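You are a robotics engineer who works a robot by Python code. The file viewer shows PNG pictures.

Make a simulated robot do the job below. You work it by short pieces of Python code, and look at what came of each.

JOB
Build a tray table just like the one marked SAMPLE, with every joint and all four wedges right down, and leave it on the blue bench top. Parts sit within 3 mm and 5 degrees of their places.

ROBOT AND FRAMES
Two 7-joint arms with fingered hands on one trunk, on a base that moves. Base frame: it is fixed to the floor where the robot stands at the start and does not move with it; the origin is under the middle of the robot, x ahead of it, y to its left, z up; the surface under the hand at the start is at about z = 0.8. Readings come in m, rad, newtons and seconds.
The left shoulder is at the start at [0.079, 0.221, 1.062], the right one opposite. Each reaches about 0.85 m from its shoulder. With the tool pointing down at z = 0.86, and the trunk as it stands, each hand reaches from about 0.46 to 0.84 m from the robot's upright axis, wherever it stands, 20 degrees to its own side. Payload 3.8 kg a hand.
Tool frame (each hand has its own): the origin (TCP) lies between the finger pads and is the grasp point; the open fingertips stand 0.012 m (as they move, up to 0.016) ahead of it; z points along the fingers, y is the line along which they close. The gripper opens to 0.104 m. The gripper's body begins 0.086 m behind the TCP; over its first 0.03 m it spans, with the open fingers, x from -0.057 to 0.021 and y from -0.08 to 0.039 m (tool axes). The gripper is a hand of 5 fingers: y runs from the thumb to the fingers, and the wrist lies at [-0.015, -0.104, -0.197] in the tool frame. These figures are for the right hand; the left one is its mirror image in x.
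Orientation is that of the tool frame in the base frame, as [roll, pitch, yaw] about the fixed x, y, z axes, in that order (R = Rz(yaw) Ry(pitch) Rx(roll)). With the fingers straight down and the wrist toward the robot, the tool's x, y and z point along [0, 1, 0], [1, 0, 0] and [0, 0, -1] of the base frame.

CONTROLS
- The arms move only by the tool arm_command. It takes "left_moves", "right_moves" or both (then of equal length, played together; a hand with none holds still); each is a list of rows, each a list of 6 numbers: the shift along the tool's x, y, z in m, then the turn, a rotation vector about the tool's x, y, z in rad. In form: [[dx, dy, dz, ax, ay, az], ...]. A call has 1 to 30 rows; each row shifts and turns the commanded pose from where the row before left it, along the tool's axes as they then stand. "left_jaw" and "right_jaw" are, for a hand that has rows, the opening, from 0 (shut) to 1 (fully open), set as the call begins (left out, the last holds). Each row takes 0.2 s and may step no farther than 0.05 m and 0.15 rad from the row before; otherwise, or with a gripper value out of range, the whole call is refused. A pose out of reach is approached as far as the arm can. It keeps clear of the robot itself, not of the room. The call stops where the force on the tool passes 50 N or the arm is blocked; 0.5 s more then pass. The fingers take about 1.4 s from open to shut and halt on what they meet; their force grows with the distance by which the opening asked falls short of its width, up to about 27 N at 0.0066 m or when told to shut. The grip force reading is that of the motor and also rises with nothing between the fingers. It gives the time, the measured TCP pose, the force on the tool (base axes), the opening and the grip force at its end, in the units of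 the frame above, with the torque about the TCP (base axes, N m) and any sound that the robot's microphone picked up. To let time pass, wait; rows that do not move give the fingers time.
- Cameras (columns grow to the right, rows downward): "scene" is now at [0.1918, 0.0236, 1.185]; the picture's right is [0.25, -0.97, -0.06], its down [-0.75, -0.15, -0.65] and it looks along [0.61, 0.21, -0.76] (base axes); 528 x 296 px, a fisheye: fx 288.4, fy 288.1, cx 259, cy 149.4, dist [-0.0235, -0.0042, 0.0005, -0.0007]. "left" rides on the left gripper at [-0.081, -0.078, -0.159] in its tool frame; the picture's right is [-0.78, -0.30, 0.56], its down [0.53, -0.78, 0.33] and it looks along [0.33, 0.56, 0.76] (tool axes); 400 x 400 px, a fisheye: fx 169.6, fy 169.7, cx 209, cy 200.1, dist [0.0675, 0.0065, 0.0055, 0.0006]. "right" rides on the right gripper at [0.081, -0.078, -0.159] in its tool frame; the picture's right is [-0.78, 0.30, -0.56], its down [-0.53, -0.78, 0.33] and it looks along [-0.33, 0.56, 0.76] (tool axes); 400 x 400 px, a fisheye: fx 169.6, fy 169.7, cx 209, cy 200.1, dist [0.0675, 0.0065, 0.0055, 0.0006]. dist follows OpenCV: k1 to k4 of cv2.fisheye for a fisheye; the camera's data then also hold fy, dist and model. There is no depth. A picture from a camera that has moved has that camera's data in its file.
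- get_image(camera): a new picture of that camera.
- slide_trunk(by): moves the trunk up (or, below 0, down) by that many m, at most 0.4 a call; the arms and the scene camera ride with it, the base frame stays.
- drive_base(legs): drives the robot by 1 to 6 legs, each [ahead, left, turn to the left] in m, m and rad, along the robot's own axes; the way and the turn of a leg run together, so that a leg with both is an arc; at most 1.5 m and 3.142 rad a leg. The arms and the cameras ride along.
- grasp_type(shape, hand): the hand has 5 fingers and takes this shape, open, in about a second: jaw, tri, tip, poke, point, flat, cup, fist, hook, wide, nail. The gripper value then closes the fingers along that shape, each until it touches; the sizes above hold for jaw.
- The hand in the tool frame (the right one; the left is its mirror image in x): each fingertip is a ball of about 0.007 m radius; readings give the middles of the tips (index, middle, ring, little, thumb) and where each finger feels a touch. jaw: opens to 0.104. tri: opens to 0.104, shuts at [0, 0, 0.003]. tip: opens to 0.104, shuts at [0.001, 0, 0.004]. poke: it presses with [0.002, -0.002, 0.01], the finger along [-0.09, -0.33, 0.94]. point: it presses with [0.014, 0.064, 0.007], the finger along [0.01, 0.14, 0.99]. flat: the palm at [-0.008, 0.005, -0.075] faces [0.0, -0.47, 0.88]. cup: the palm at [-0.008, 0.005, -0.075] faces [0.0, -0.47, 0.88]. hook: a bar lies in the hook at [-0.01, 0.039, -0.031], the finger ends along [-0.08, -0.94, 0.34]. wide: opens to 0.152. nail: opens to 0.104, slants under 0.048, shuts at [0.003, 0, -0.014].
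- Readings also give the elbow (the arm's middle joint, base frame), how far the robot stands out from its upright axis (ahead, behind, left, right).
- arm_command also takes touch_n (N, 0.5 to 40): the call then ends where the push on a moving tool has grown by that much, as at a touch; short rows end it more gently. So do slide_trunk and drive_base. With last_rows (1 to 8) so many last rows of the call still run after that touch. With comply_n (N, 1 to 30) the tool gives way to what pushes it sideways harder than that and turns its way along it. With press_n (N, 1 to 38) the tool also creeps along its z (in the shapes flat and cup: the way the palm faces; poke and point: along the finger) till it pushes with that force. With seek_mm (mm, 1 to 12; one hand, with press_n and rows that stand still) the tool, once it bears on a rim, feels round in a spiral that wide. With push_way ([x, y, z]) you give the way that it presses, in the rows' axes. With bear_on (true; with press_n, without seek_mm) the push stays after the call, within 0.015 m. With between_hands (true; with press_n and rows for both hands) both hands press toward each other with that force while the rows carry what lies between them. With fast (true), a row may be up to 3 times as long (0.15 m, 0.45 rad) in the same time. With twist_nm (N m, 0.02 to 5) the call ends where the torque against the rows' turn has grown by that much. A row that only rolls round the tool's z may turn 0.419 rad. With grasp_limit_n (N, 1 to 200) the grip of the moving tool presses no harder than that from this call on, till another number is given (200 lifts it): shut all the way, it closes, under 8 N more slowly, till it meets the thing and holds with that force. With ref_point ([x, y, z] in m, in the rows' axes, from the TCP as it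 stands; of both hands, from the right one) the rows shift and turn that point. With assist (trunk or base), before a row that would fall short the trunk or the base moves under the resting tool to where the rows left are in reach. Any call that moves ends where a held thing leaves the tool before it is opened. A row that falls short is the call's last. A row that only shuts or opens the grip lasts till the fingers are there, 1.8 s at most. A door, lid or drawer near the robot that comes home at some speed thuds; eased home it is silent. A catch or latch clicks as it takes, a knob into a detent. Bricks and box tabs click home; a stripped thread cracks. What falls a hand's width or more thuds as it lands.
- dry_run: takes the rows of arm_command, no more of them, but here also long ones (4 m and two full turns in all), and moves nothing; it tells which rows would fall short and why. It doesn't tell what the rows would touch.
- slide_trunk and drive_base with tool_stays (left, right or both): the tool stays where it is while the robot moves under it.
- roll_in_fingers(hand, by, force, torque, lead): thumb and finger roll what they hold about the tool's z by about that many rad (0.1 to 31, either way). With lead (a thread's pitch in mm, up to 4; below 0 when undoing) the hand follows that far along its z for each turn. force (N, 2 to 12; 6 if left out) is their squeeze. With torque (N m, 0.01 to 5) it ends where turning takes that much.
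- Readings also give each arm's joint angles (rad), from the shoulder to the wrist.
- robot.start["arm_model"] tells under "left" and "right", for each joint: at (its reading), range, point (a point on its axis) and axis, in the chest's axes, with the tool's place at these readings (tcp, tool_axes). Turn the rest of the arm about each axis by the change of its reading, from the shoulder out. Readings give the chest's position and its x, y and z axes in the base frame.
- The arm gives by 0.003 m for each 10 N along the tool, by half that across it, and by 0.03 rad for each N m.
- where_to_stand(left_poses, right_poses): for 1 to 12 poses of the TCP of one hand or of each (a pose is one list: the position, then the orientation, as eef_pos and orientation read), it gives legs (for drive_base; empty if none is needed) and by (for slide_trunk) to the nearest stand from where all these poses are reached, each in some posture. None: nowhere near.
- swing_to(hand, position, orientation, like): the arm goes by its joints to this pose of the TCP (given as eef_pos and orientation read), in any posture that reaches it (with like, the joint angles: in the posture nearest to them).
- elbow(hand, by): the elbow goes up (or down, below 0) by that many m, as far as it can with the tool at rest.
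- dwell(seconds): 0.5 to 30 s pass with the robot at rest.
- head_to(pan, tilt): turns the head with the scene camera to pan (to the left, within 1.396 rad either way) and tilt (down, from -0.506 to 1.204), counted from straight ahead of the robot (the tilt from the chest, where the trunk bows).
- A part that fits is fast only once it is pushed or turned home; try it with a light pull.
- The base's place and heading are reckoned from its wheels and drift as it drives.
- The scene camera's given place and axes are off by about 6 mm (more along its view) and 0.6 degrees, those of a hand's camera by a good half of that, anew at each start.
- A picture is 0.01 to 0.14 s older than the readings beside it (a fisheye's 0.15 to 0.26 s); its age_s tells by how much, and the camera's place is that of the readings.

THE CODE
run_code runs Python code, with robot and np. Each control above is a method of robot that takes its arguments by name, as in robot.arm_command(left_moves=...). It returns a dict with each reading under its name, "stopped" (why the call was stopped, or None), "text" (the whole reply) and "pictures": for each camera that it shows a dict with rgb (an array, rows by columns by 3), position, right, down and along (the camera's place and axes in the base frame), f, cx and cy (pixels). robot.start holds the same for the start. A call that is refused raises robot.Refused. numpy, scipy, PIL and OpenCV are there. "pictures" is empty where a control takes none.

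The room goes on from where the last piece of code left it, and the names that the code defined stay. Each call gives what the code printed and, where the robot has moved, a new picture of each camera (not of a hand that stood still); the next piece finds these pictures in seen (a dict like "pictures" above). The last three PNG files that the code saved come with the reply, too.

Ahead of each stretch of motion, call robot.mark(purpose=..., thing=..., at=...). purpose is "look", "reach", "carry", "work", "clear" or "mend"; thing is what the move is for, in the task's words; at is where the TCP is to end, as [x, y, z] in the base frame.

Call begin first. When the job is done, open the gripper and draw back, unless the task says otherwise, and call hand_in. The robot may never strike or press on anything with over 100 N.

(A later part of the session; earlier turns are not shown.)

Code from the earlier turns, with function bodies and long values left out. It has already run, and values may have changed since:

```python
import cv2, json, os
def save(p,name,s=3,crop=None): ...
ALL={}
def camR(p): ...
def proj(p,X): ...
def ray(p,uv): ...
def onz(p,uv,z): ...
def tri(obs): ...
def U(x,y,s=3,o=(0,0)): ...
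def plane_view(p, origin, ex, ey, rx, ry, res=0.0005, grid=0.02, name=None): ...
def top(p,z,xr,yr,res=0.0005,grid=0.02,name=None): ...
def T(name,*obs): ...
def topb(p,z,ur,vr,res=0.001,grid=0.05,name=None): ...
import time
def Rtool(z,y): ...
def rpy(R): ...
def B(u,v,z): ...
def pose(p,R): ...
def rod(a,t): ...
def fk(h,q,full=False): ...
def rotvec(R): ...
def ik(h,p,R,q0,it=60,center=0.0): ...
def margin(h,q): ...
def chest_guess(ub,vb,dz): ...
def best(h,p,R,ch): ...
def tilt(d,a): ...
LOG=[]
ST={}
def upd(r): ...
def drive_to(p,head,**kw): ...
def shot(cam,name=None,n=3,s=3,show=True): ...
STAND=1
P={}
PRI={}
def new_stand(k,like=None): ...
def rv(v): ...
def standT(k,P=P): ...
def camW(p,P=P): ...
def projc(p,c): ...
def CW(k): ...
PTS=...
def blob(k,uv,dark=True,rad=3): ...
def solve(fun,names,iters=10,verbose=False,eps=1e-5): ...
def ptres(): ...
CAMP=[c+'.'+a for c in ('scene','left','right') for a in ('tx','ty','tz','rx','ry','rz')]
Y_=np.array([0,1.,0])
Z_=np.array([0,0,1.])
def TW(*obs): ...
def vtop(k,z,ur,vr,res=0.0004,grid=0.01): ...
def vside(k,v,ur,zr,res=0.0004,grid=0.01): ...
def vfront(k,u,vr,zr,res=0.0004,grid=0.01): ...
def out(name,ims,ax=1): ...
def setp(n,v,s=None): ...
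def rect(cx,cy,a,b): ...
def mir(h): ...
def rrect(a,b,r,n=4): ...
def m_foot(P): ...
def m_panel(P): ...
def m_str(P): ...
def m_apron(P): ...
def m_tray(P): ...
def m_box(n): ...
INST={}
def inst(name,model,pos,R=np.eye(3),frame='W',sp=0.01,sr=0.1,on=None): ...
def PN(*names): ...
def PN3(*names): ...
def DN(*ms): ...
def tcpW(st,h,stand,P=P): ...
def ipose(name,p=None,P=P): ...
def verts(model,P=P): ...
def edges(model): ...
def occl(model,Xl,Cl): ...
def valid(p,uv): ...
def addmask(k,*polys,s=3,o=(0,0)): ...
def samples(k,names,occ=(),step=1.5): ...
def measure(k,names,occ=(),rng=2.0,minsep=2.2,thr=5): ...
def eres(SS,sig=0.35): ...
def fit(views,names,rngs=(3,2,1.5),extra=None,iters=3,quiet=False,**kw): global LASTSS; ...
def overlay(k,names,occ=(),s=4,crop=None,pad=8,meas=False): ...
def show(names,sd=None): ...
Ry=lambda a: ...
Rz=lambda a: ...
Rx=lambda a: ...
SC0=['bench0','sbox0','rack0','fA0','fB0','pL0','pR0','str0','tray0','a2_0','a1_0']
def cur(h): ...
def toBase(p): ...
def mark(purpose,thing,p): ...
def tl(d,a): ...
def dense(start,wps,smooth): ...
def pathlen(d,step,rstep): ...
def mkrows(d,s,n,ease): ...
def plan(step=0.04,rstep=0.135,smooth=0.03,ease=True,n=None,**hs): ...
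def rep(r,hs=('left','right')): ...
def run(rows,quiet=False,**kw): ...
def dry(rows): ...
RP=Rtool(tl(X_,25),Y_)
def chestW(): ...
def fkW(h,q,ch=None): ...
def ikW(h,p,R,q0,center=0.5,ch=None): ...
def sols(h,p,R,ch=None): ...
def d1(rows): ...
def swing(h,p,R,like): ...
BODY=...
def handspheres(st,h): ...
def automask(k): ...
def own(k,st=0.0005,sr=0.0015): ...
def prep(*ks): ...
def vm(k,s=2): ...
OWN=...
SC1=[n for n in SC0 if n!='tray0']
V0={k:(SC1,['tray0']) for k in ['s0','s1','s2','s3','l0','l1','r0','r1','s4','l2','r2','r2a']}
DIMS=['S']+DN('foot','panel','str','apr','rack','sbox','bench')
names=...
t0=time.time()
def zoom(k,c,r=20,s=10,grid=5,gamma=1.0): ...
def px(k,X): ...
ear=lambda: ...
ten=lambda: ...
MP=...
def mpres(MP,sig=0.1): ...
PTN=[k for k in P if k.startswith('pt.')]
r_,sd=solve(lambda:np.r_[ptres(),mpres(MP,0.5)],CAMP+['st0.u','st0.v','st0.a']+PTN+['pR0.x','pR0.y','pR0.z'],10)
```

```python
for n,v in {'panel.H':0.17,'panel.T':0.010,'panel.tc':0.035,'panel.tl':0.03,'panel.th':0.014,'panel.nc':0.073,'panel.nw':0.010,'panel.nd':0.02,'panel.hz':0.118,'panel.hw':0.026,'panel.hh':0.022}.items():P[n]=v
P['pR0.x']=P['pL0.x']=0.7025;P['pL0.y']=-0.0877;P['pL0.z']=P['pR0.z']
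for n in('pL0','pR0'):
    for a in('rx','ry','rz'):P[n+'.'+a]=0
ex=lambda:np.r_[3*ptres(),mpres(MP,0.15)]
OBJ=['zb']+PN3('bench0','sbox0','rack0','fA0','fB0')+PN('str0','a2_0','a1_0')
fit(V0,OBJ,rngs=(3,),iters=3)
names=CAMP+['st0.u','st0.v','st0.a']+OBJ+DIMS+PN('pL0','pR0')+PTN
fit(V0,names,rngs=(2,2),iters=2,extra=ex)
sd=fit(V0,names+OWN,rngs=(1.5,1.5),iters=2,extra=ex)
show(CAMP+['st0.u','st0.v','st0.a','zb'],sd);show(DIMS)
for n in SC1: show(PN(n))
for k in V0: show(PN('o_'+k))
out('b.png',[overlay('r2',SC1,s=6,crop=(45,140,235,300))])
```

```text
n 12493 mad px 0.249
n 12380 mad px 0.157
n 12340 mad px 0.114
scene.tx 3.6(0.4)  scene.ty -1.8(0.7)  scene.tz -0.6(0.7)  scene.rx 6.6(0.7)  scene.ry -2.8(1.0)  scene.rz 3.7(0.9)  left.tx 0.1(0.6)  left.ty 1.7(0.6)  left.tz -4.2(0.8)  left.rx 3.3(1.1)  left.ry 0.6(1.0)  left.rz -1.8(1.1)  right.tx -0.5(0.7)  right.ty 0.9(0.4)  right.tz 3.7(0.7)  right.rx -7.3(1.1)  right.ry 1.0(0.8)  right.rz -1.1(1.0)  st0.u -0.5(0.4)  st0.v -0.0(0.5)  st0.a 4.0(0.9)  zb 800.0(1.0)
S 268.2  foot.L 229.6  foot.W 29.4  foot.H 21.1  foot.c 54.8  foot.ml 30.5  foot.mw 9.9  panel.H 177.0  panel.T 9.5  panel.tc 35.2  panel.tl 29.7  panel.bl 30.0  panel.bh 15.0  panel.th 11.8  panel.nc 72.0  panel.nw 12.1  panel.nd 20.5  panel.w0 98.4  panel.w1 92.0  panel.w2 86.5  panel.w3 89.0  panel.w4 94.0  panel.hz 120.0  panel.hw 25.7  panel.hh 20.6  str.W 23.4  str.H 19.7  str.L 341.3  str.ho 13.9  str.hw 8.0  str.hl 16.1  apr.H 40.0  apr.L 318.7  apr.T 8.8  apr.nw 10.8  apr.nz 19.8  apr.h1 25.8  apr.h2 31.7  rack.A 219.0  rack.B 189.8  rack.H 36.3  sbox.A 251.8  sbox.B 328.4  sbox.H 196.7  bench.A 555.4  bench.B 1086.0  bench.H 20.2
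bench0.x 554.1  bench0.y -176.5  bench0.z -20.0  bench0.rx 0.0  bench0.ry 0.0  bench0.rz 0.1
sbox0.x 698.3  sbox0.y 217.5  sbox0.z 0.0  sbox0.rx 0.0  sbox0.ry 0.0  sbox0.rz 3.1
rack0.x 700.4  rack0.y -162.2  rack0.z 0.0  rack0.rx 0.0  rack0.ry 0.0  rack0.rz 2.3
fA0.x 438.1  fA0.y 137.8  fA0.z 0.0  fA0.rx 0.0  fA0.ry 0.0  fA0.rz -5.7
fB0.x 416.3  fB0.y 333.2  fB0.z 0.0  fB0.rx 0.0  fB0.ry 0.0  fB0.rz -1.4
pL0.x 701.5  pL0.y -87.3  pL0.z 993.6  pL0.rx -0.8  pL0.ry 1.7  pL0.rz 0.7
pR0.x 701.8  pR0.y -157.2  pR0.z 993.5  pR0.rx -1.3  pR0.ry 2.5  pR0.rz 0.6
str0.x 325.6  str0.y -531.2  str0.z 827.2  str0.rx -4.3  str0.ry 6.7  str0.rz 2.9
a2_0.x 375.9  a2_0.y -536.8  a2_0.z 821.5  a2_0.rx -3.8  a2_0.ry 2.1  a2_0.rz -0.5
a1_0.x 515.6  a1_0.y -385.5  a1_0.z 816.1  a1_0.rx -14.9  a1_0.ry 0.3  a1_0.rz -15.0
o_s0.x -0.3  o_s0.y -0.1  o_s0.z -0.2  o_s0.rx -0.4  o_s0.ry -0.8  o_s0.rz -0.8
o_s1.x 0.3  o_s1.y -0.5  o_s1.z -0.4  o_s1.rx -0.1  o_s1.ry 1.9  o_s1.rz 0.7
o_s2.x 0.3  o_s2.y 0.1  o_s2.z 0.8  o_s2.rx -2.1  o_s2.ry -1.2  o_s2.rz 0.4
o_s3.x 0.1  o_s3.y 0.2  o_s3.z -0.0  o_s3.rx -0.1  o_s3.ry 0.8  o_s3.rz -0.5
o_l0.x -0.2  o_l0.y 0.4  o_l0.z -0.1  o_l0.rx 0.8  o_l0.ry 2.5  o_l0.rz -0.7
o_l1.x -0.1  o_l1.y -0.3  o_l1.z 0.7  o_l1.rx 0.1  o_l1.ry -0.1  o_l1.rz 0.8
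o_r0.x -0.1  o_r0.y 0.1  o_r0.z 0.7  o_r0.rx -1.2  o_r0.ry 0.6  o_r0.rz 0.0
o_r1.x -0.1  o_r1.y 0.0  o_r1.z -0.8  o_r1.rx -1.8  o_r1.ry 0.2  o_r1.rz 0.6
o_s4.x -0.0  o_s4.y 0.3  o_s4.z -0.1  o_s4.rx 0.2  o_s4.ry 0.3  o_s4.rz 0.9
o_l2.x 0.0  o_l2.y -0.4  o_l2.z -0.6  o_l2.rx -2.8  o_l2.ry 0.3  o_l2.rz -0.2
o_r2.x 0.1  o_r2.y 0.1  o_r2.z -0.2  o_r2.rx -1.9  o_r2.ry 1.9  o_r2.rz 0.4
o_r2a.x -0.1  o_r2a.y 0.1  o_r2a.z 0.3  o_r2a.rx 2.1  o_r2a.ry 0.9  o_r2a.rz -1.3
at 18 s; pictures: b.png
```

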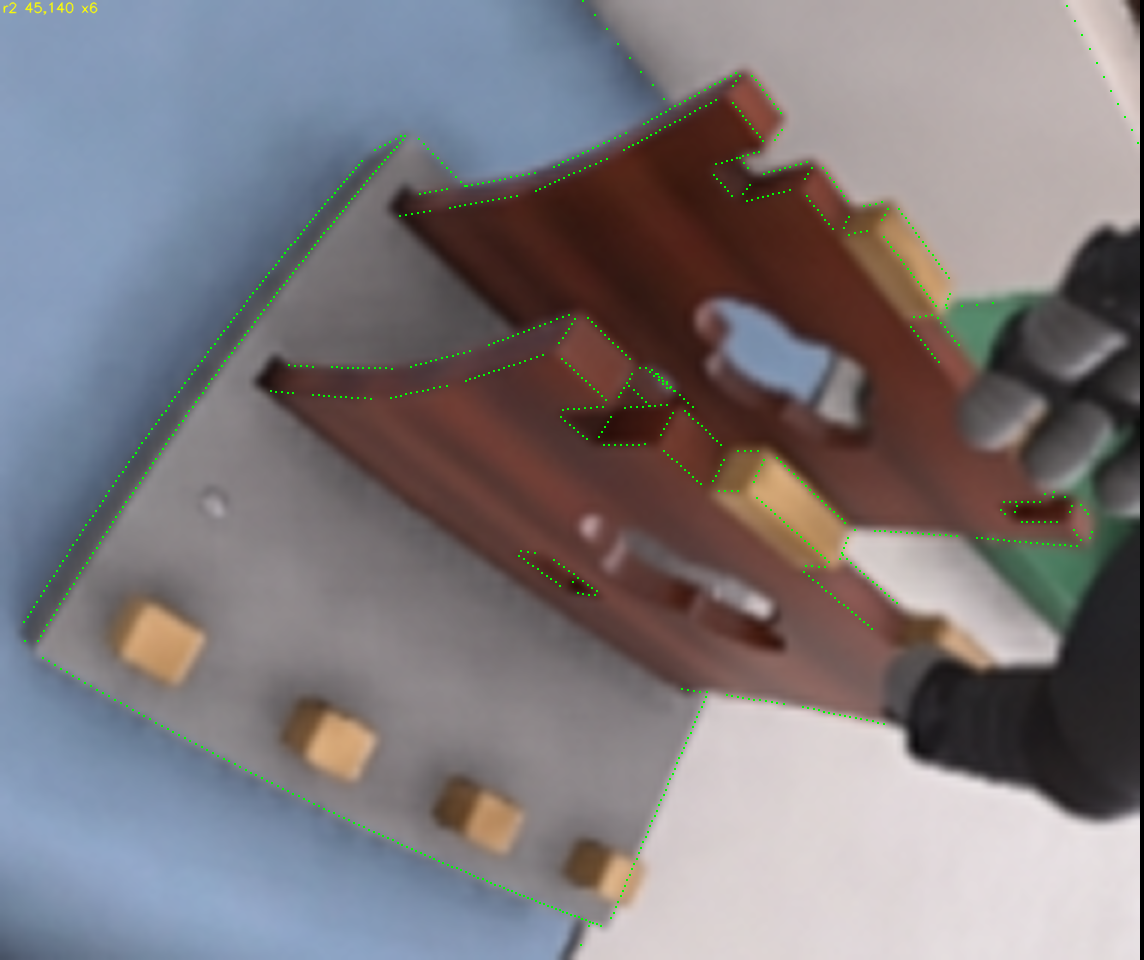

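```python
print(ST['left_fingertips'],ST['right_fingertips'])
gR=np.array([0.7005,-0.1572,0.978]);gL=np.array([0.4155,0.3333,0.8175]);Rf=Rz(-0.1084)@Rtool(-Z_,-Y_)
mark("reach","side panel and foot",gR)
rows=plan(right=[(gR+[-0.006,0,0.028],RP),(gR,RP)],left=[(gL,Rf)],step=0.02,smooth=0.015)
run(rows)
Z6=[[0.]*6]
r=run({'right_moves':Z6,'left_moves':Z6},right_jaw=0,left_jaw=0)
print(ST['left_fingertips'],ST['right_fingertips'])
shot('right','r3',show=False);shot('left','l3',show=False)
out('a.png',[zoom('r3',(200,220),(100,100),4,20),zoom('l3',(220,220),(100,100),4,20)])
```

```text
[[-0.0059, 0.0383, 0.004], [0.0106, 0.0389, 0.0035], [0.0266, 0.0393, -0.0002], [0.042, 0.0421, -0.0125], [0.0003, -0.0402, 0.0033]] [[0.0061, 0.0264, 0.0043], [-0.0114, 0.0279, 0.0046], [-0.0267, 0.0287, 0.0001], [-0.0428, 0.0297, -0.0117], [0.0002, -0.029, 0.0031]]
t 19.7 stopped: None
  right [ 700.5 -159.1  978.5] z [ 0.423 -0.    -0.906] y [0.002 1.    0.001] F [-0.6  0.8  0.9] T [-0.01 -0.03 -0.02] open 0.0404 grip 0.0 q [ 1.86  0.36 -1.24  0.75  1.82 -1.24 -1.37]
  left [414.5 334.9 817.1] z [-0.004  0.004 -1.   ] y [-0.109 -0.994 -0.004] F [-0.8 -1.   0.1] T [ 0.01  0.03 -0.01] open 0.0641 grip 0.0 q [ 0.94  1.34 -0.68  1.55  2.03 -1.58 -1.54]
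  > left joints allow a turn about the tool's z of: [1.745, -1.396]
  > right joints allow a turn about the tool's z of: [3.142, -0.175]
t 22.4 stopped: None
  right [ 700.4 -159.1  978.9] z [ 0.421 -0.002 -0.907] y [-0.002  1.    -0.003] F [0.  0.1 1. ] T [-0.1   0.04  0.16] open 0.0004 grip 26.8 q [ 1.86  0.36 -1.24  0.74  1.82 -1.25 -1.38]
  left [414.5 334.9 817.2] z [-0.004  0.004 -1.   ] y [-0.109 -0.994 -0.004] F [-0.6 -0.6  0.6] T [-0.03  0.03  0.03] open 0.0003 grip 15.2 q [ 0.94  1.34 -0.68  1.55  2.03 -1.58 -1.54]
  > left_mean force: [0.04, 0.07, 0.09]
  > right_mean force: [0.07, -0.16, 0.29]
  > right_touch: [[0.0063, 0.0015, 0.0041], [-0.011, -0.0001, 0.0032], [-0.0268, 0.0002, 0.0006], [-0.0423, -0.0015, -0.0105], [-0.0003, -0.0093, 0.0031]]
  > left joints allow a turn about the tool's z of: [1.745, -1.396]
  > right joints allow a turn about the tool's z of: [3.142, -0.175]
[[-0.0062, 0.0047, 0.0045], [0.0112, 0.0035, 0.0039], [0.0274, 0.0029, -0.0006], [0.0419, 0.0056, -0.0125], [0.001, -0.007, 0.0035]] [[0.0057, 0.0039, 0.004], [-0.0105, 0.0055, 0.0028], [-0.0282, 0.005, 0.0023], [-0.0424, 0.0041, -0.0128], [0.0003, -0.0143, 0.0035]]
at 22 s; pictures: scene, right, left, a.png
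```

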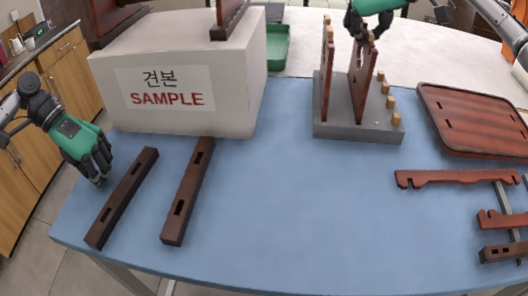

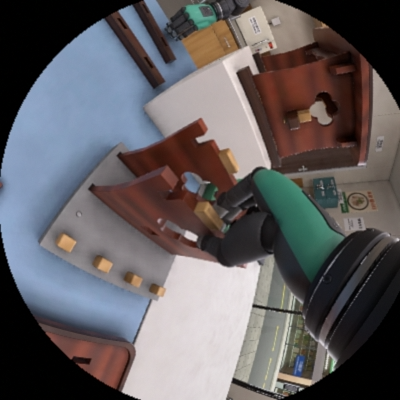

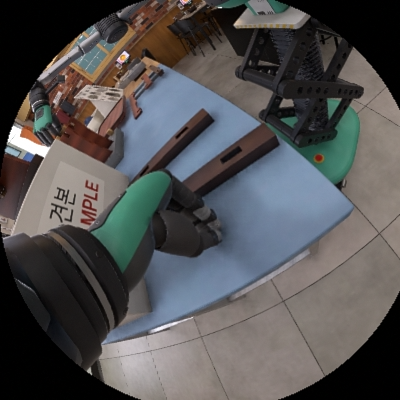

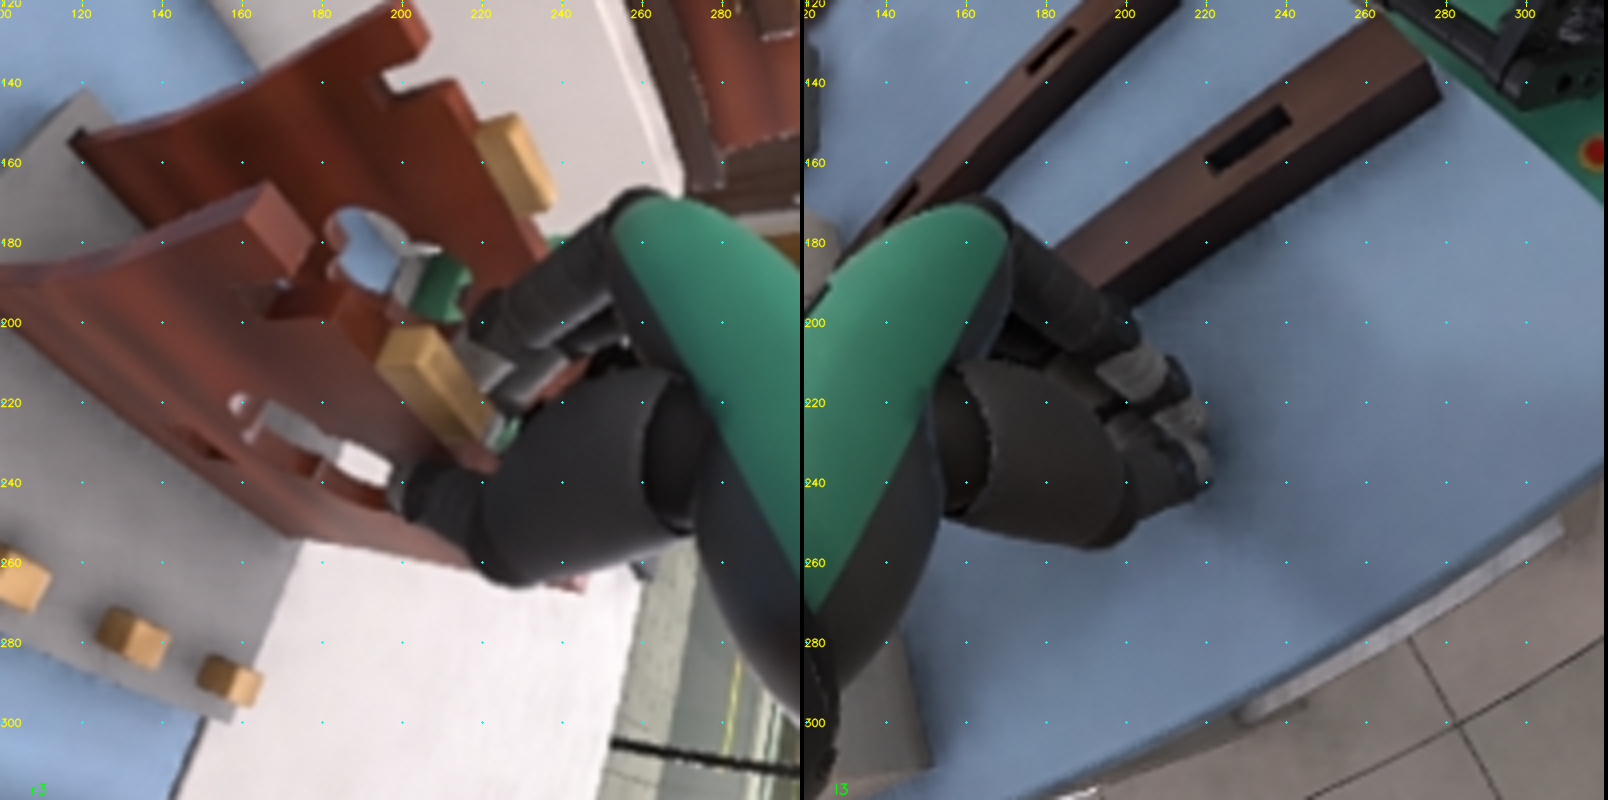

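```python
shot('scene','s5',show=False)
OW=prep('s5','l3','r3')
for k in OW:
    if k.startswith('o_l3'): PRI[k]=(0,0.01)
X=onz(CW('s5'),np.array([[94,238],[150,150]]),0.821);print(X)
inst('fB1','foot',(X[:,0].mean(),X[:,1].mean(),0),Rz(np.arctan2(*(X[1]-X[0])[[1,0]])),on='zb')
fit({'s5':(['fB1'],[])},PN3('fB1'),rngs=(4,3,2))
SS=['bench0','sbox0','fA0','fB1']
sd=fit({'s5':(SS+['rack0'],['pL0','pR0']),'l3':(SS,[]),'r3':(SS+['rack0','pL0'],['pR0'])},PN3('fB1')+OW,rngs=(3,2,1.5))
show(PN3('fB1','fB0'),sd);print(rotvec(ipose('fB1')[0]));show(OW,sd)
def footview(k,n):
    R,t=ipose(n);im=plane_view(CW(k),t+[0,0,P['foot.H']],R[:,0],R[:,1],(-0.125,0.125),(0.04,-0.04),0.0003,0);return (255*(im/255.)**0.6).astype(np.uint8)
out('a.png',[out(None,[footview('s4','fB0'),footview('s5','fB1')]),out(None,[footview('l2','fB0'),footview('l3','fB1')]),out(None,[footview('s4','fA0'),footview('l1','fA0')])],0)
out('b.png',[zoom('s5',(90,160),(80,90),5,20,0.7),overlay('l3',SS,s=3,crop=(80,80,370,360))])
```

```text
[[0.29503383 0.26754647 0.821     ]
 [0.50219601 0.24232293 0.821     ]]
n 274 mad px 0.060
n 2360 mad px 0.123
fB1.x 396.9(0.1)  fB1.y 260.6(0.1)  fB1.rz -6.1(0.8)  fB0.x 416.3  fB0.y 333.2  fB0.rz -1.4
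[ 0.         0.        -0.1272842]
o_s5.x 0.1(0.2)  o_s5.y 0.8(0.2)  o_s5.z -0.1(0.2)  o_s5.rx -0.7(0.3)  o_s5.ry 0.4(0.4)  o_s5.rz 0.8(0.2)  o_l3.x 0.2(0.3)  o_l3.y 0.1(0.2)  o_l3.z -0.9(0.3)  o_l3.rx -3.4(0.7)  o_l3.ry 5.7(0.7)  o_l3.rz 0.7(0.6)  o_r3.x -0.2(0.1)  o_r3.y -0.1(0.1)  o_r3.z -0.7(0.1)  o_r3.rx -0.8(0.3)  o_r3.ry -0.2(0.4)  o_r3.rz -1.4(0.3)
at 22 s; pictures: a.png, b.png
```

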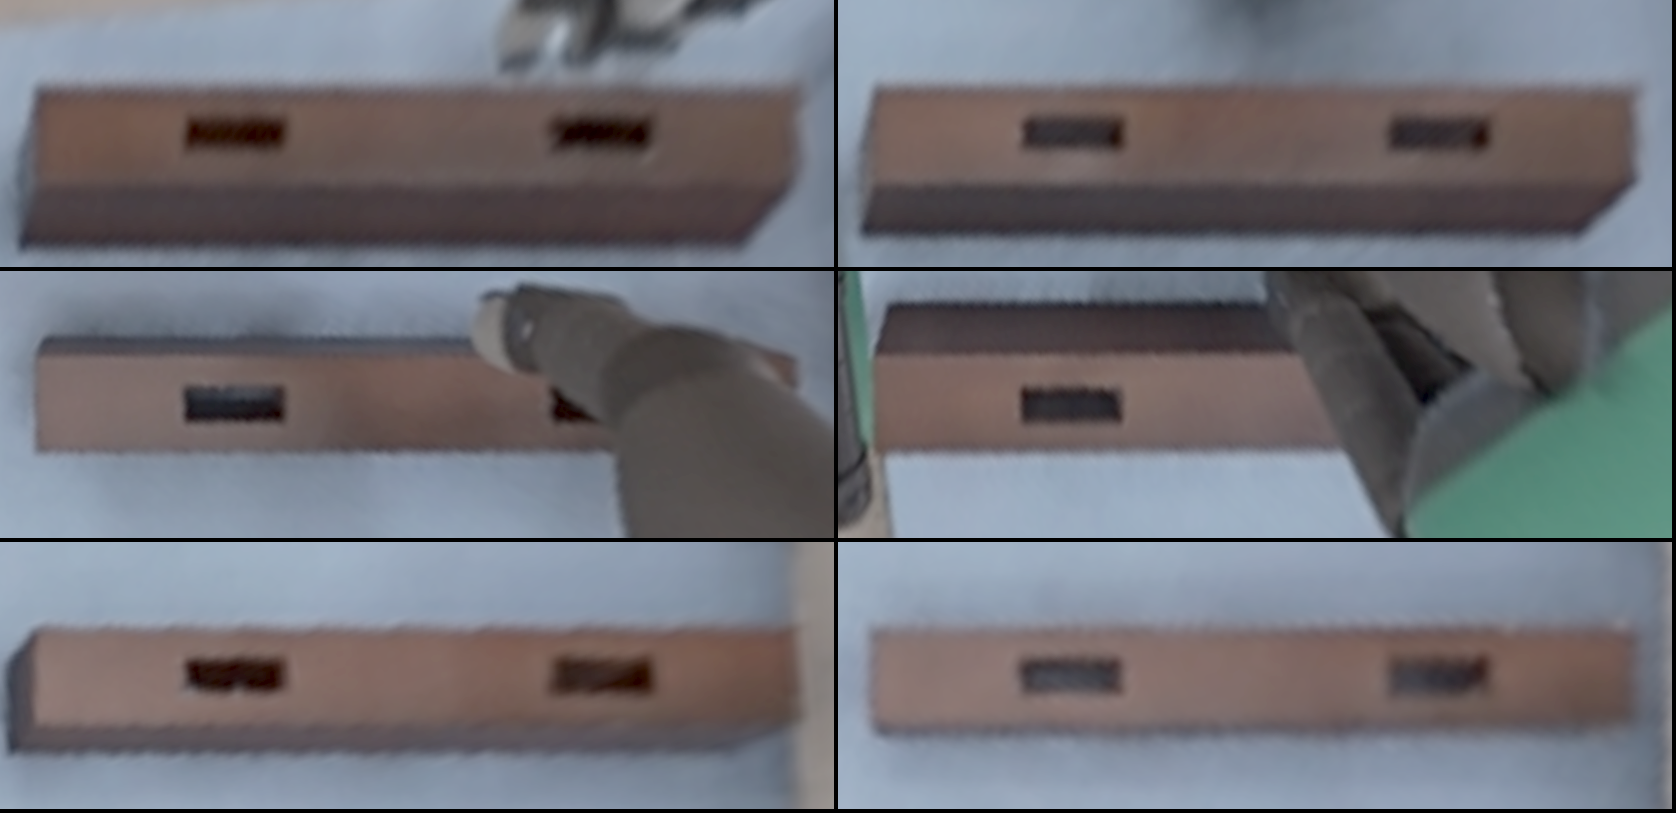

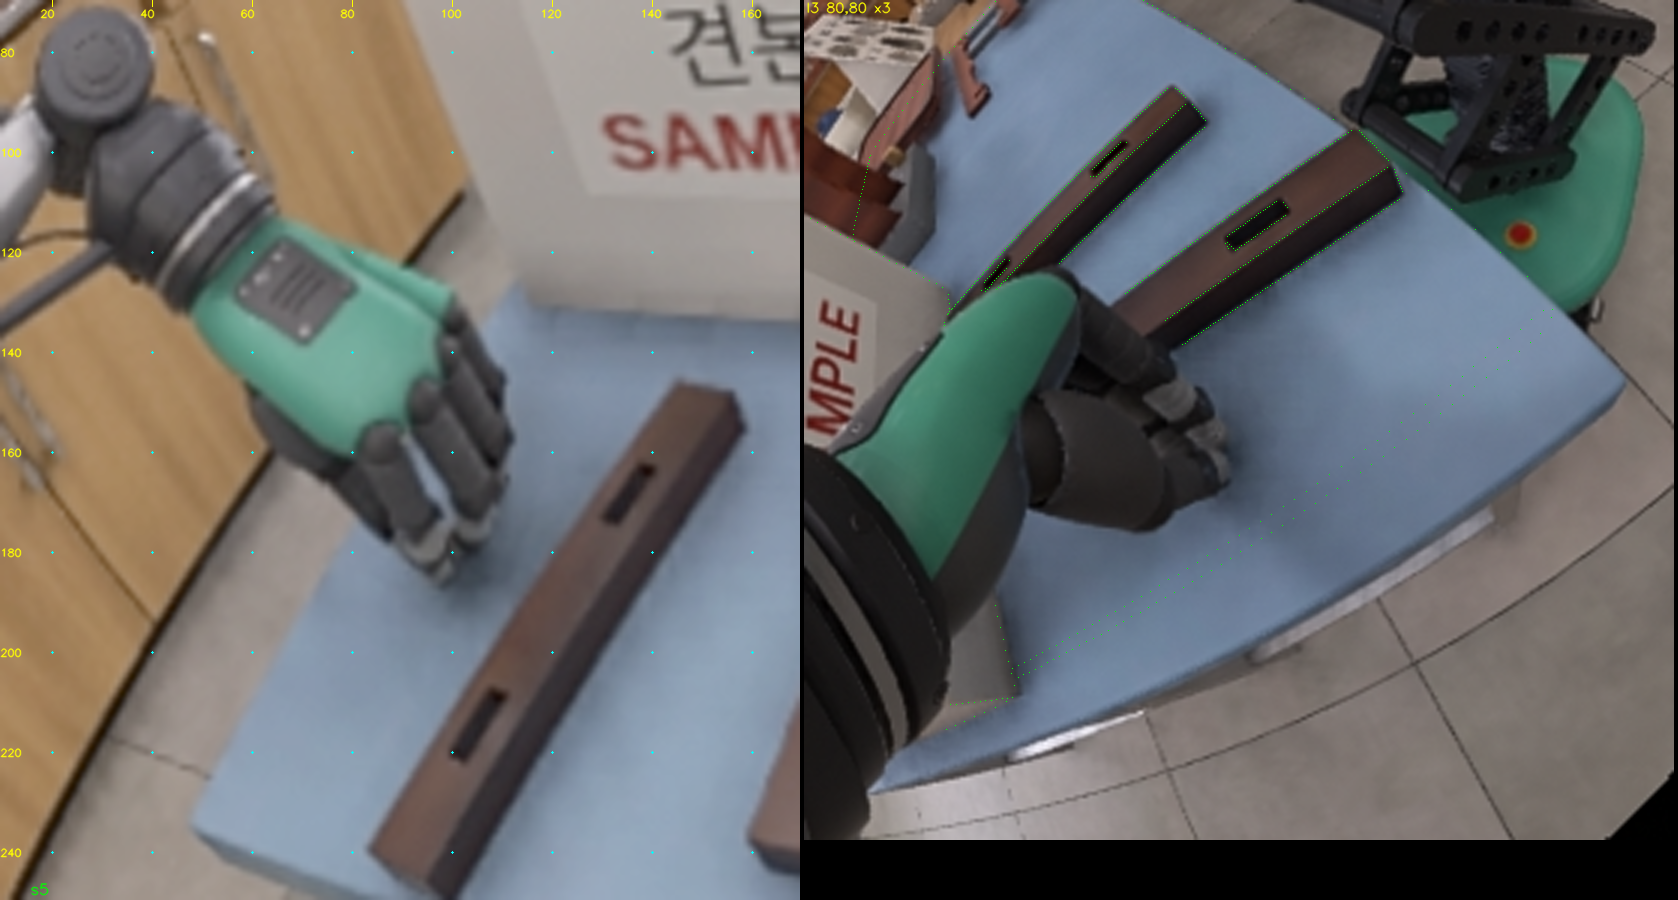

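```python
def tipsW(k,h):
    p=ALL[k];R,t=tcpW(p['st'],h,p['stand']);return np.array(p['st'][h+'_fingertips'])@R.T+t
def zt(k,h,r=25,s=10,pts=None,gamma=0.6):
    X=tipsW(k,h) if pts is None else np.array(pts);uv=px(k,X);c=np.round(uv.mean(0)).astype(int);im=zoom(k,c,r,s,10,gamma);d=np.linalg.norm(X-camW(ALL[k])[1],axis=1)
    for q,dd in zip(uv,d):
        q=(q-c+r+0.5)*s;cv2.circle(im,(int(q[0]),int(q[1])),int(0.007/dd*ALL[k]['f']*s),(0,255,0),1,cv2.LINE_AA)
    return im
out('a.png',[out(None,[zt('s5','left'),zt('s4','left'),zt('l3','left')]),out(None,[zt('l2','left',42,6),zt('r2','right',42,6),zt('s5','right')])],0)
print(LOG[-1]['text'])
```

```text
time: 22.4
left_eef_pos: [0.2466, 0.4724, 0.8172]
left_orientation: [-3.138, 0.004, 0.301]
left_contact_force: [-0.3, -0.8, 0.6]
left_mean force: [0.04, 0.07, 0.09]
left_ft_torque: [-0.04, 0.01, 0.03]
left_opening: 0.0003
left_grip_force: 15.2
left_shape: jaw
left_fingertips: [[-0.0062, 0.0047, 0.0045], [0.0112, 0.0035, 0.0039], [0.0274, 0.0029, -0.0006], [0.0419, 0.0056, -0.0125], [0.001, -0.007, 0.0035]]
left_joint angles: [0.944, 1.335, -0.681, 1.553, 2.032, -1.583, -1.536]
left_elbow: [-0.0772, 0.457, 1.01]
right_eef_pos: [0.7057, 0.1334, 0.9789]
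right_orientation: [-3.138, 0.434, -2.728]
right_contact_force: [0.0, 0.1, 1.0]
right_mean force: [0.07, -0.16, 0.29]
right_ft_torque: [-0.11, 0.0, 0.16]
right_opening: 0.0004
right_grip_force: 26.8
right_shape: jaw
right_fingertips: [[0.0057, 0.0039, 0.004], [-0.0105, 0.0055, 0.0028], [-0.0282, 0.005, 0.0023], [-0.0424, 0.0041, -0.0128], [0.0003, -0.0143, 0.0035]]
right_touch: [[0.0063, 0.0015, 0.0041], [-0.011, -0.0001, 0.0032], [-0.0268, 0.0002, 0.0006], [-0.0423, -0.0015, -0.0105], [-0.0003, -0.0093, 0.0031]]
right_joint angles: [1.859, 0.356, -1.236, 0.742, 1.82, -1.248, -1.375]
right_elbow: [0.4352, -0.1891, 1.0852]
left joints allow a turn about the tool's z of: [1.745, -1.396]
right joints allow a turn about the tool's z of: [3.142, -0.175]
trunk travel left (down, up): [-0.15, 0.306]
robot x, y, heading: [-0.016, -0.0659, 0.409]
stands out: [0.783, 0.363, 0.561, 0.369]
chest position: [0.0218, -0.047, 1.072]
chest axes: [[0.889, 0.3883, -0.2427], [-0.4003, 0.9164, -0.0001], [0.2224, 0.0972, 0.9701]]
head pan, tilt: [0.15, 0.55]
at 22 s; pictures: a.png
```

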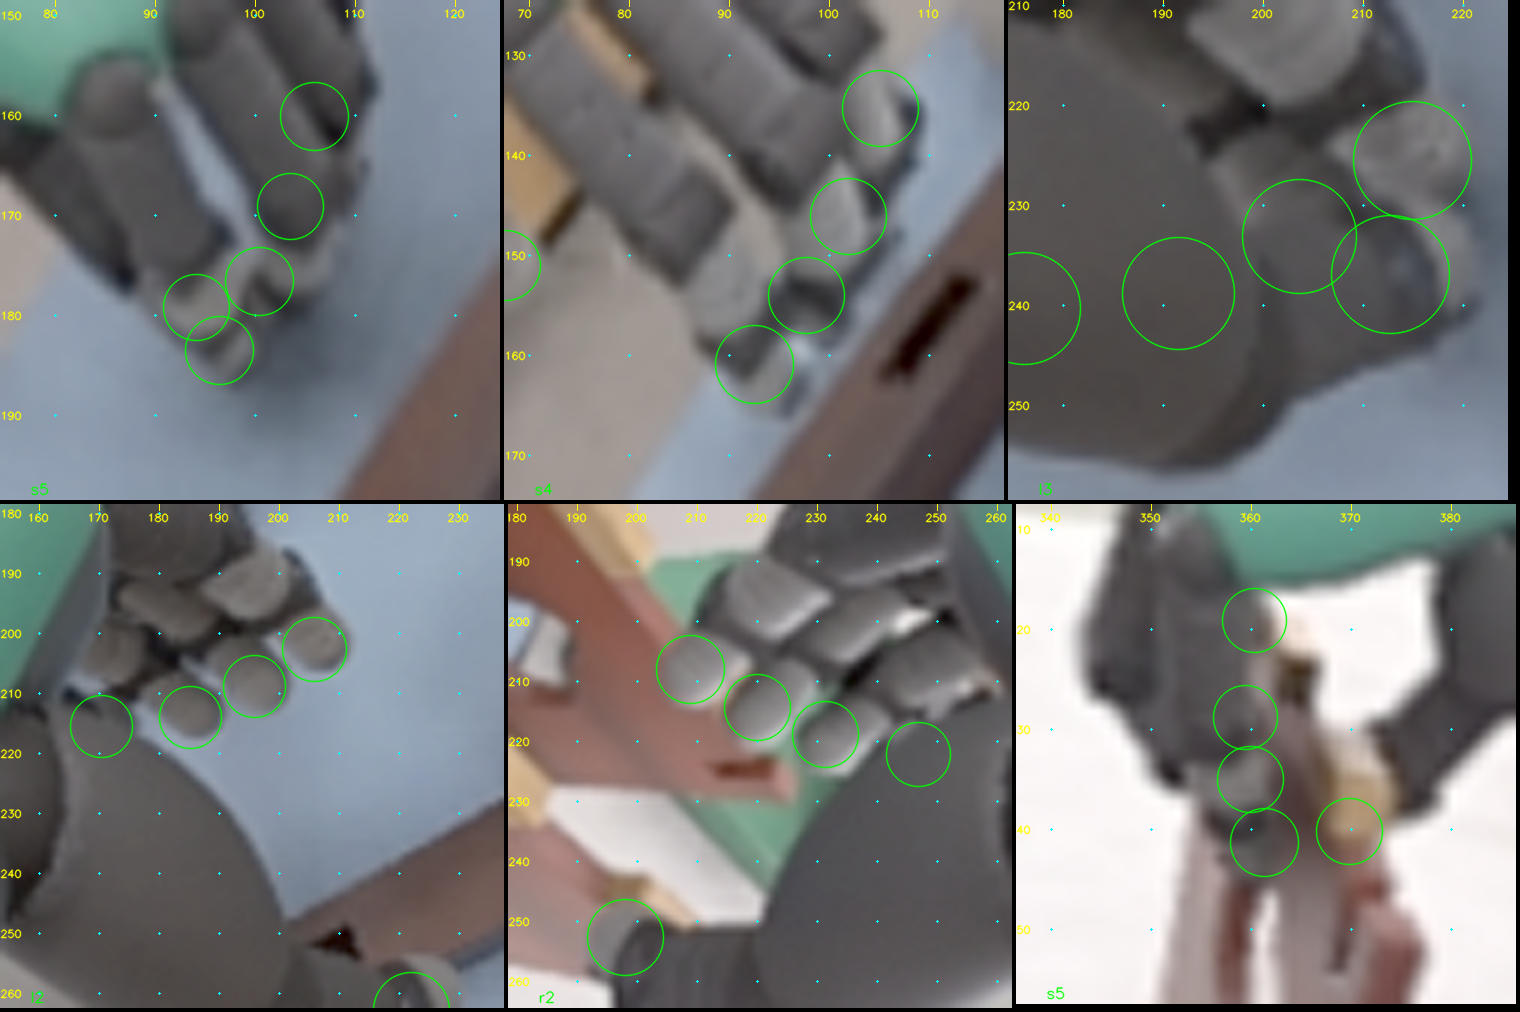

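```python
def face(k,n,which):
    R,t=ipose(n);H=P['foot.H'];W=P['foot.W']
    if which=='top': im=plane_view(CW(k),t+[0,0,H],R[:,0],R[:,1],(-0.113,0.113),(0.013,-0.013),0.0003,0)
    else: im=plane_view(CW(k),t+which*R[:,1]*W/2,R[:,0],R[:,2],(-0.113,0.113),(0.019,0.002),0.0003,0)
    f=im.astype(float);m=np.median(f.reshape(-1,3),0)
    g=np.clip(128+(f/m-1)*330,0,255).astype(np.uint8);cv2.putText(g,'%s %s %s'%(k,n,which),(2,12),0,0.45,(0,0,0),1);return g
L=[face(k,'fB0','top') for k in('s0','s3','s4','l0','l2','r2')]+[face(k,'fB0',-1) for k in('s0','s4','r2')]
R_=[face(k,'fB1','top') for k in('s5','l3','r3')]+[face('s5','fB1',-1),face('r3','fB1',-1),face('l3','fB1',1)]+[face(k,'fA0','top') for k in('s4','s5')]+[face('s5','fA0',-1)]
out('a.png',[out(None,L,0),out(None,R_,0)])
```

```text
at 22 s; pictures: a.png
```

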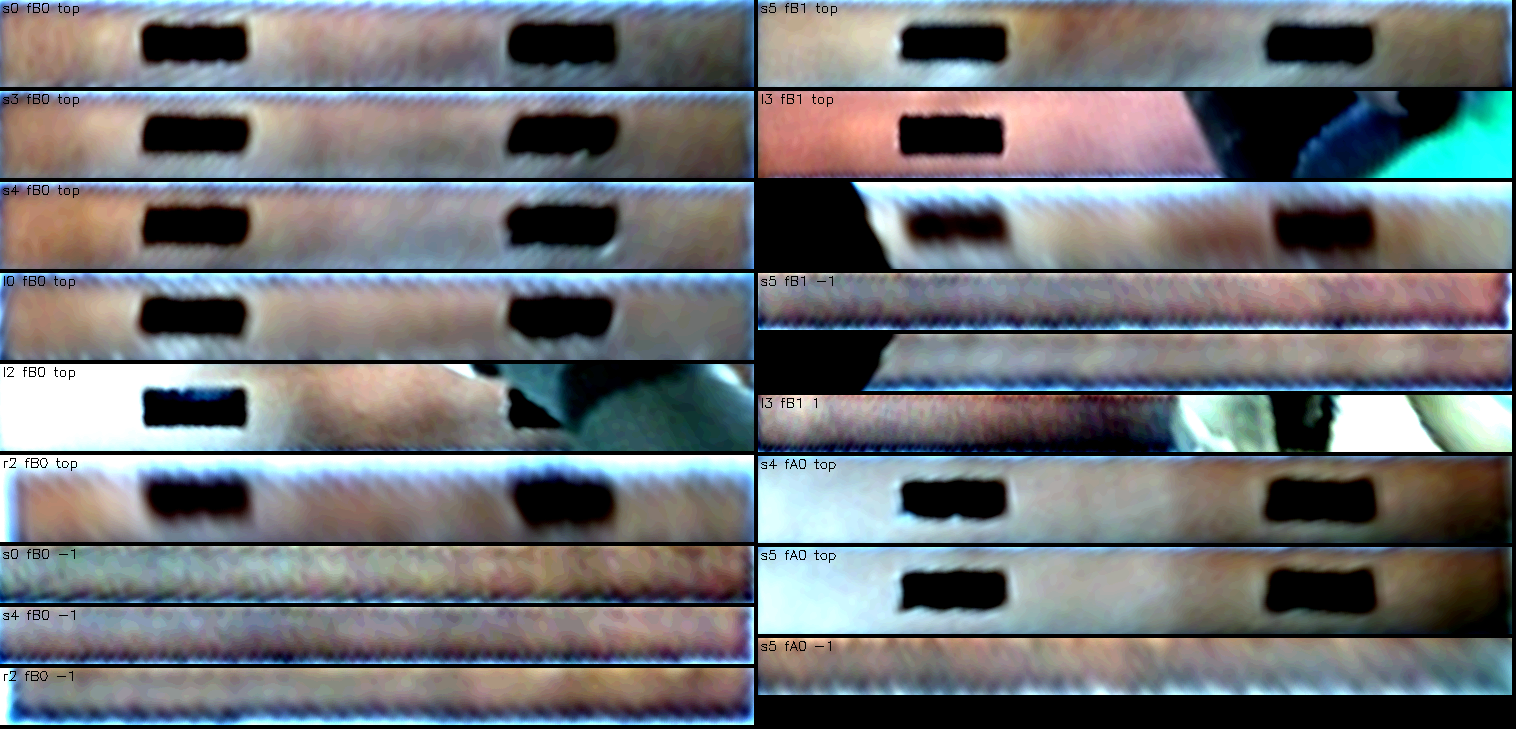

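```python
def reinst(new,old,frame,k=None,sp=0.01,sr=0.1,on=None):
    p=ALL[k] if k else None;R,t=ipose(old,p)
    if frame in('left','right'):
        Rh,th_=tcpW(p['st'],frame,p['stand']) if p else tcpW(ST,frame,STAND);R,t=Rh.T@R,Rh.T@(t-th_)
    elif frame!='W':
        Rh,th_=ipose(frame,p);R,t=Rh.T@R,Rh.T@(t-th_)
    inst(new,INST[old]['model'],t,R,frame,sp,sr)
def wp(n,k=None):
    R,t=ipose(n,ALL[k] if k else None);print(n,np.round(t*1000,1),'rot mrad',np.round(rotvec(R)*1000,1));return R,t
reinst('pR1','pR0','W');P['pR1.y']-=0.0065;P['pR1.rx']=0.036
VV={'r3':(['pR1'],['rack0']),'s5':(['pR1'],['rack0'])}
sd=fit(VV,PN('pR1'),rngs=(4,3,2,1.5));wp('pR1')
out('a.png',[overlay('r3',['pR1'],['rack0'],s=5),overlay('s5',['pR1'],['rack0'],s=6)])
```

```text
n 278 mad px 0.135
pR1 [ 701.2 -163.   993.9] rot mrad [32.2 -0.7 -1.7]
at 22 s; pictures: a.png
```

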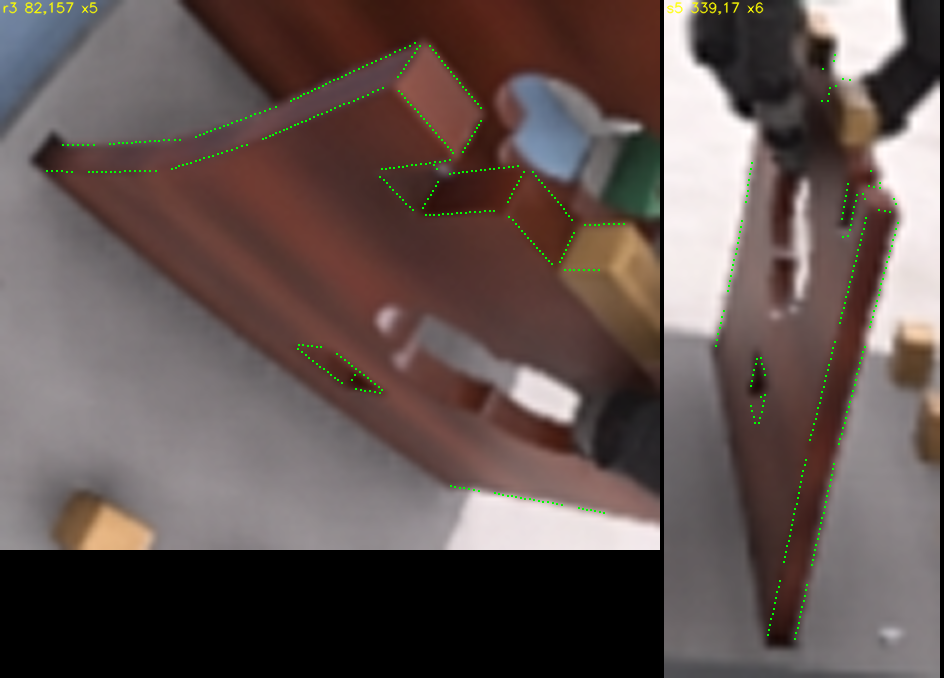

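```python
p,R=cur('right')
mark("carry","side panel",p+[0,0,0.048])
r=run(plan(right=[(p+[0,-0.0008,0.048],R)],step=0.012))
print(ST['right_fingertips'])
shot('right','r4',show=False);shot('scene','s6',show=False);OW=prep('r4','s6')
reinst('pRh','pR1','right','r3')
out('a.png',[overlay('r4',['pRh'],['rack0'],s=5,pad=15),overlay('s6',['pRh'],['rack0'],s=6,pad=15)])
```

```text
t 24.0 stopped: None
  right [ 701.8 -159.3 1025.9] z [ 0.421 -0.003 -0.907] y [ 0.003  1.    -0.001] F [-0.3  0.8 -1.7] T [0.03 0.03 0.01] open 0.0006 grip 26.7 q [ 1.97  0.3  -1.27  0.62  1.88 -1.31 -1.39]
  > right_touch: [[0.0074, 0.0026, 0.0058], [-0.0094, 0.0004, 0.0028], [-0.0268, -0.0012, 0.0004], [-0.0407, -0.0043, -0.0114], [0.001, -0.0087, 0.003]]
  > right joints allow a turn about the tool's z of: [3.142, 0.0]
[[0.0057, 0.0075, 0.0058], [-0.0113, 0.0055, 0.0031], [-0.0264, 0.0032, 0.0004], [-0.0418, 0.0015, -0.0114], [0.0019, -0.0123, 0.0028]]
at 24 s; pictures: scene, right, a.png
```

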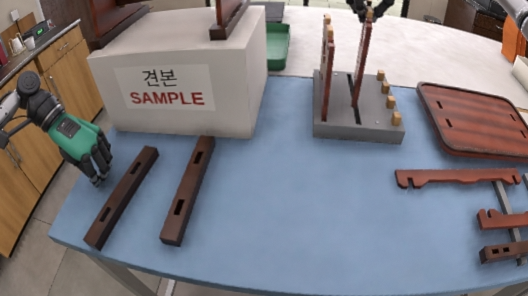

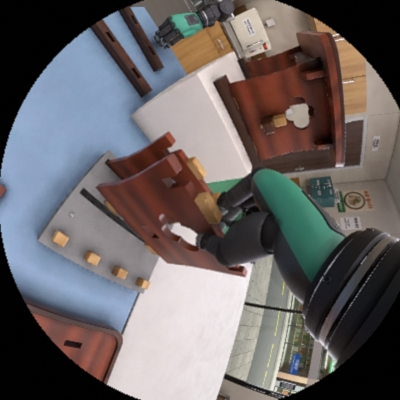

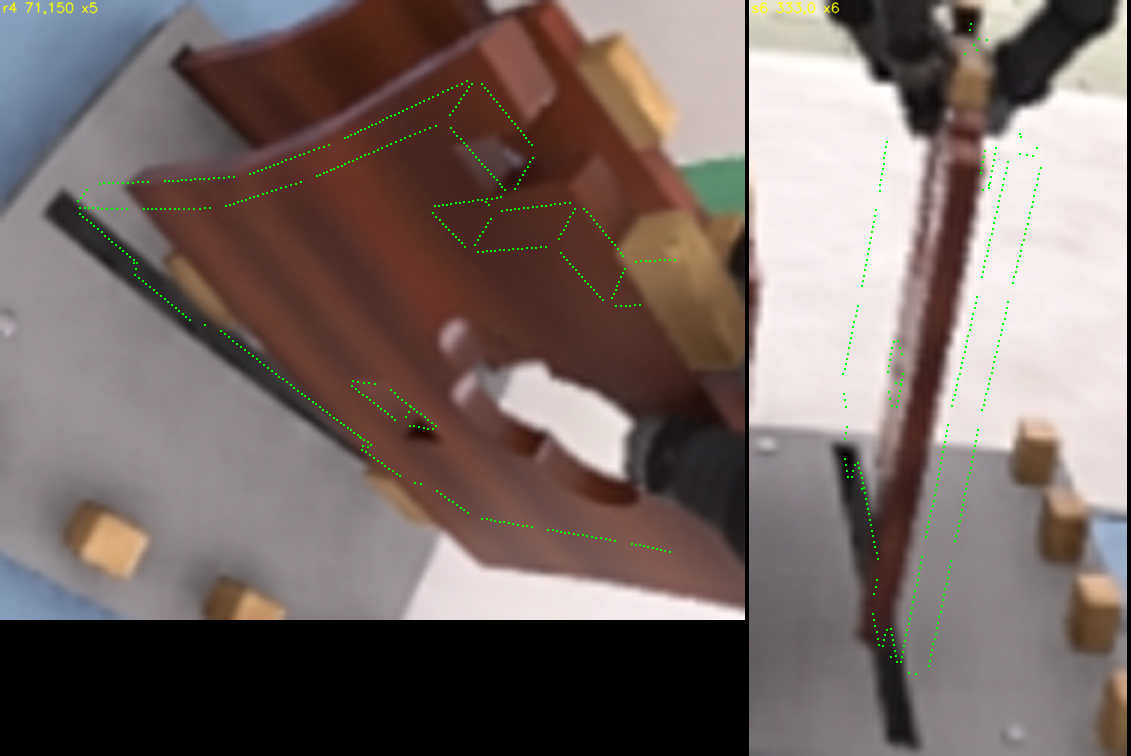

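```python
def cp(o,s,x,y,dx=0): return ((x-dx+0.5)/s-0.5+o[0],(y+0.5)/s-0.5+o[1])
M=[('pRh',ear,{'r4':cp((71,150),5,517,65),'s6':cp((333,0),6,965,150,749)}),
   ('pRh',lambda:np.array([-P['panel.w0'],-0.005,-P['panel.H']]),{'r4':cp((71,150),5,125,187)}),
   ('pRh',lambda:np.array([P['panel.w0'],-0.005,-P['panel.H']]),{'r4':cp((71,150),5,480,567)}),
   ('pRh',lambda:np.array([-P['panel.w0'],0,-P['panel.H']]),{'s6':cp((333,0),6,878,640,749)})]
PRI['panel.H']=(0.17,0.01)
solve(lambda:mpres(M,0.7),PN('pRh')+['panel.H']);wp('pRh');print(P['panel.H'],np.round(mpres(M,1),1))
sd=fit({'r4':(['pRh','rack0','pL0'],[]),'s6':(['pRh','rack0','pL0','fA0','fB1'],[])},PN('pRh')+['panel.H','panel.w0','panel.w1','panel.w2','panel.w3']+OW,rngs=(3,2,1.5));wp('pRh');show(DN('panel'))
out('a.png',[overlay('r4',['pRh'],['rack0'],s=6,pad=15),overlay('s6',['pRh'],['rack0'],s=6,pad=15)])
```

```text
pRh [ 700.3 -161.3 1041.1] rot mrad [   7.7  -45.3 -170.3]
0.16663006866180957 [ 0.1  0.2 -0.1 -0.1 -1.4 -0.3  0.9  0.3 -0.4  0.3]
n 1434 mad px 0.116
pRh [ 699.7 -161.9 1040.5] rot mrad [  14.6  -45.3 -175.4]
panel.H 172.2  panel.T 9.5  panel.tc 35.2  panel.tl 29.7  panel.bl 30.0  panel.bh 15.0  panel.th 11.8  panel.nc 72.0  panel.nw 12.1  panel.nd 20.5  panel.w0 98.0  panel.w1 91.3  panel.w2 86.9  panel.w3 88.8  panel.w4 94.0  panel.hz 120.0  panel.hw 25.7  panel.hh 20.6
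at 24 s; pictures: a.png
```

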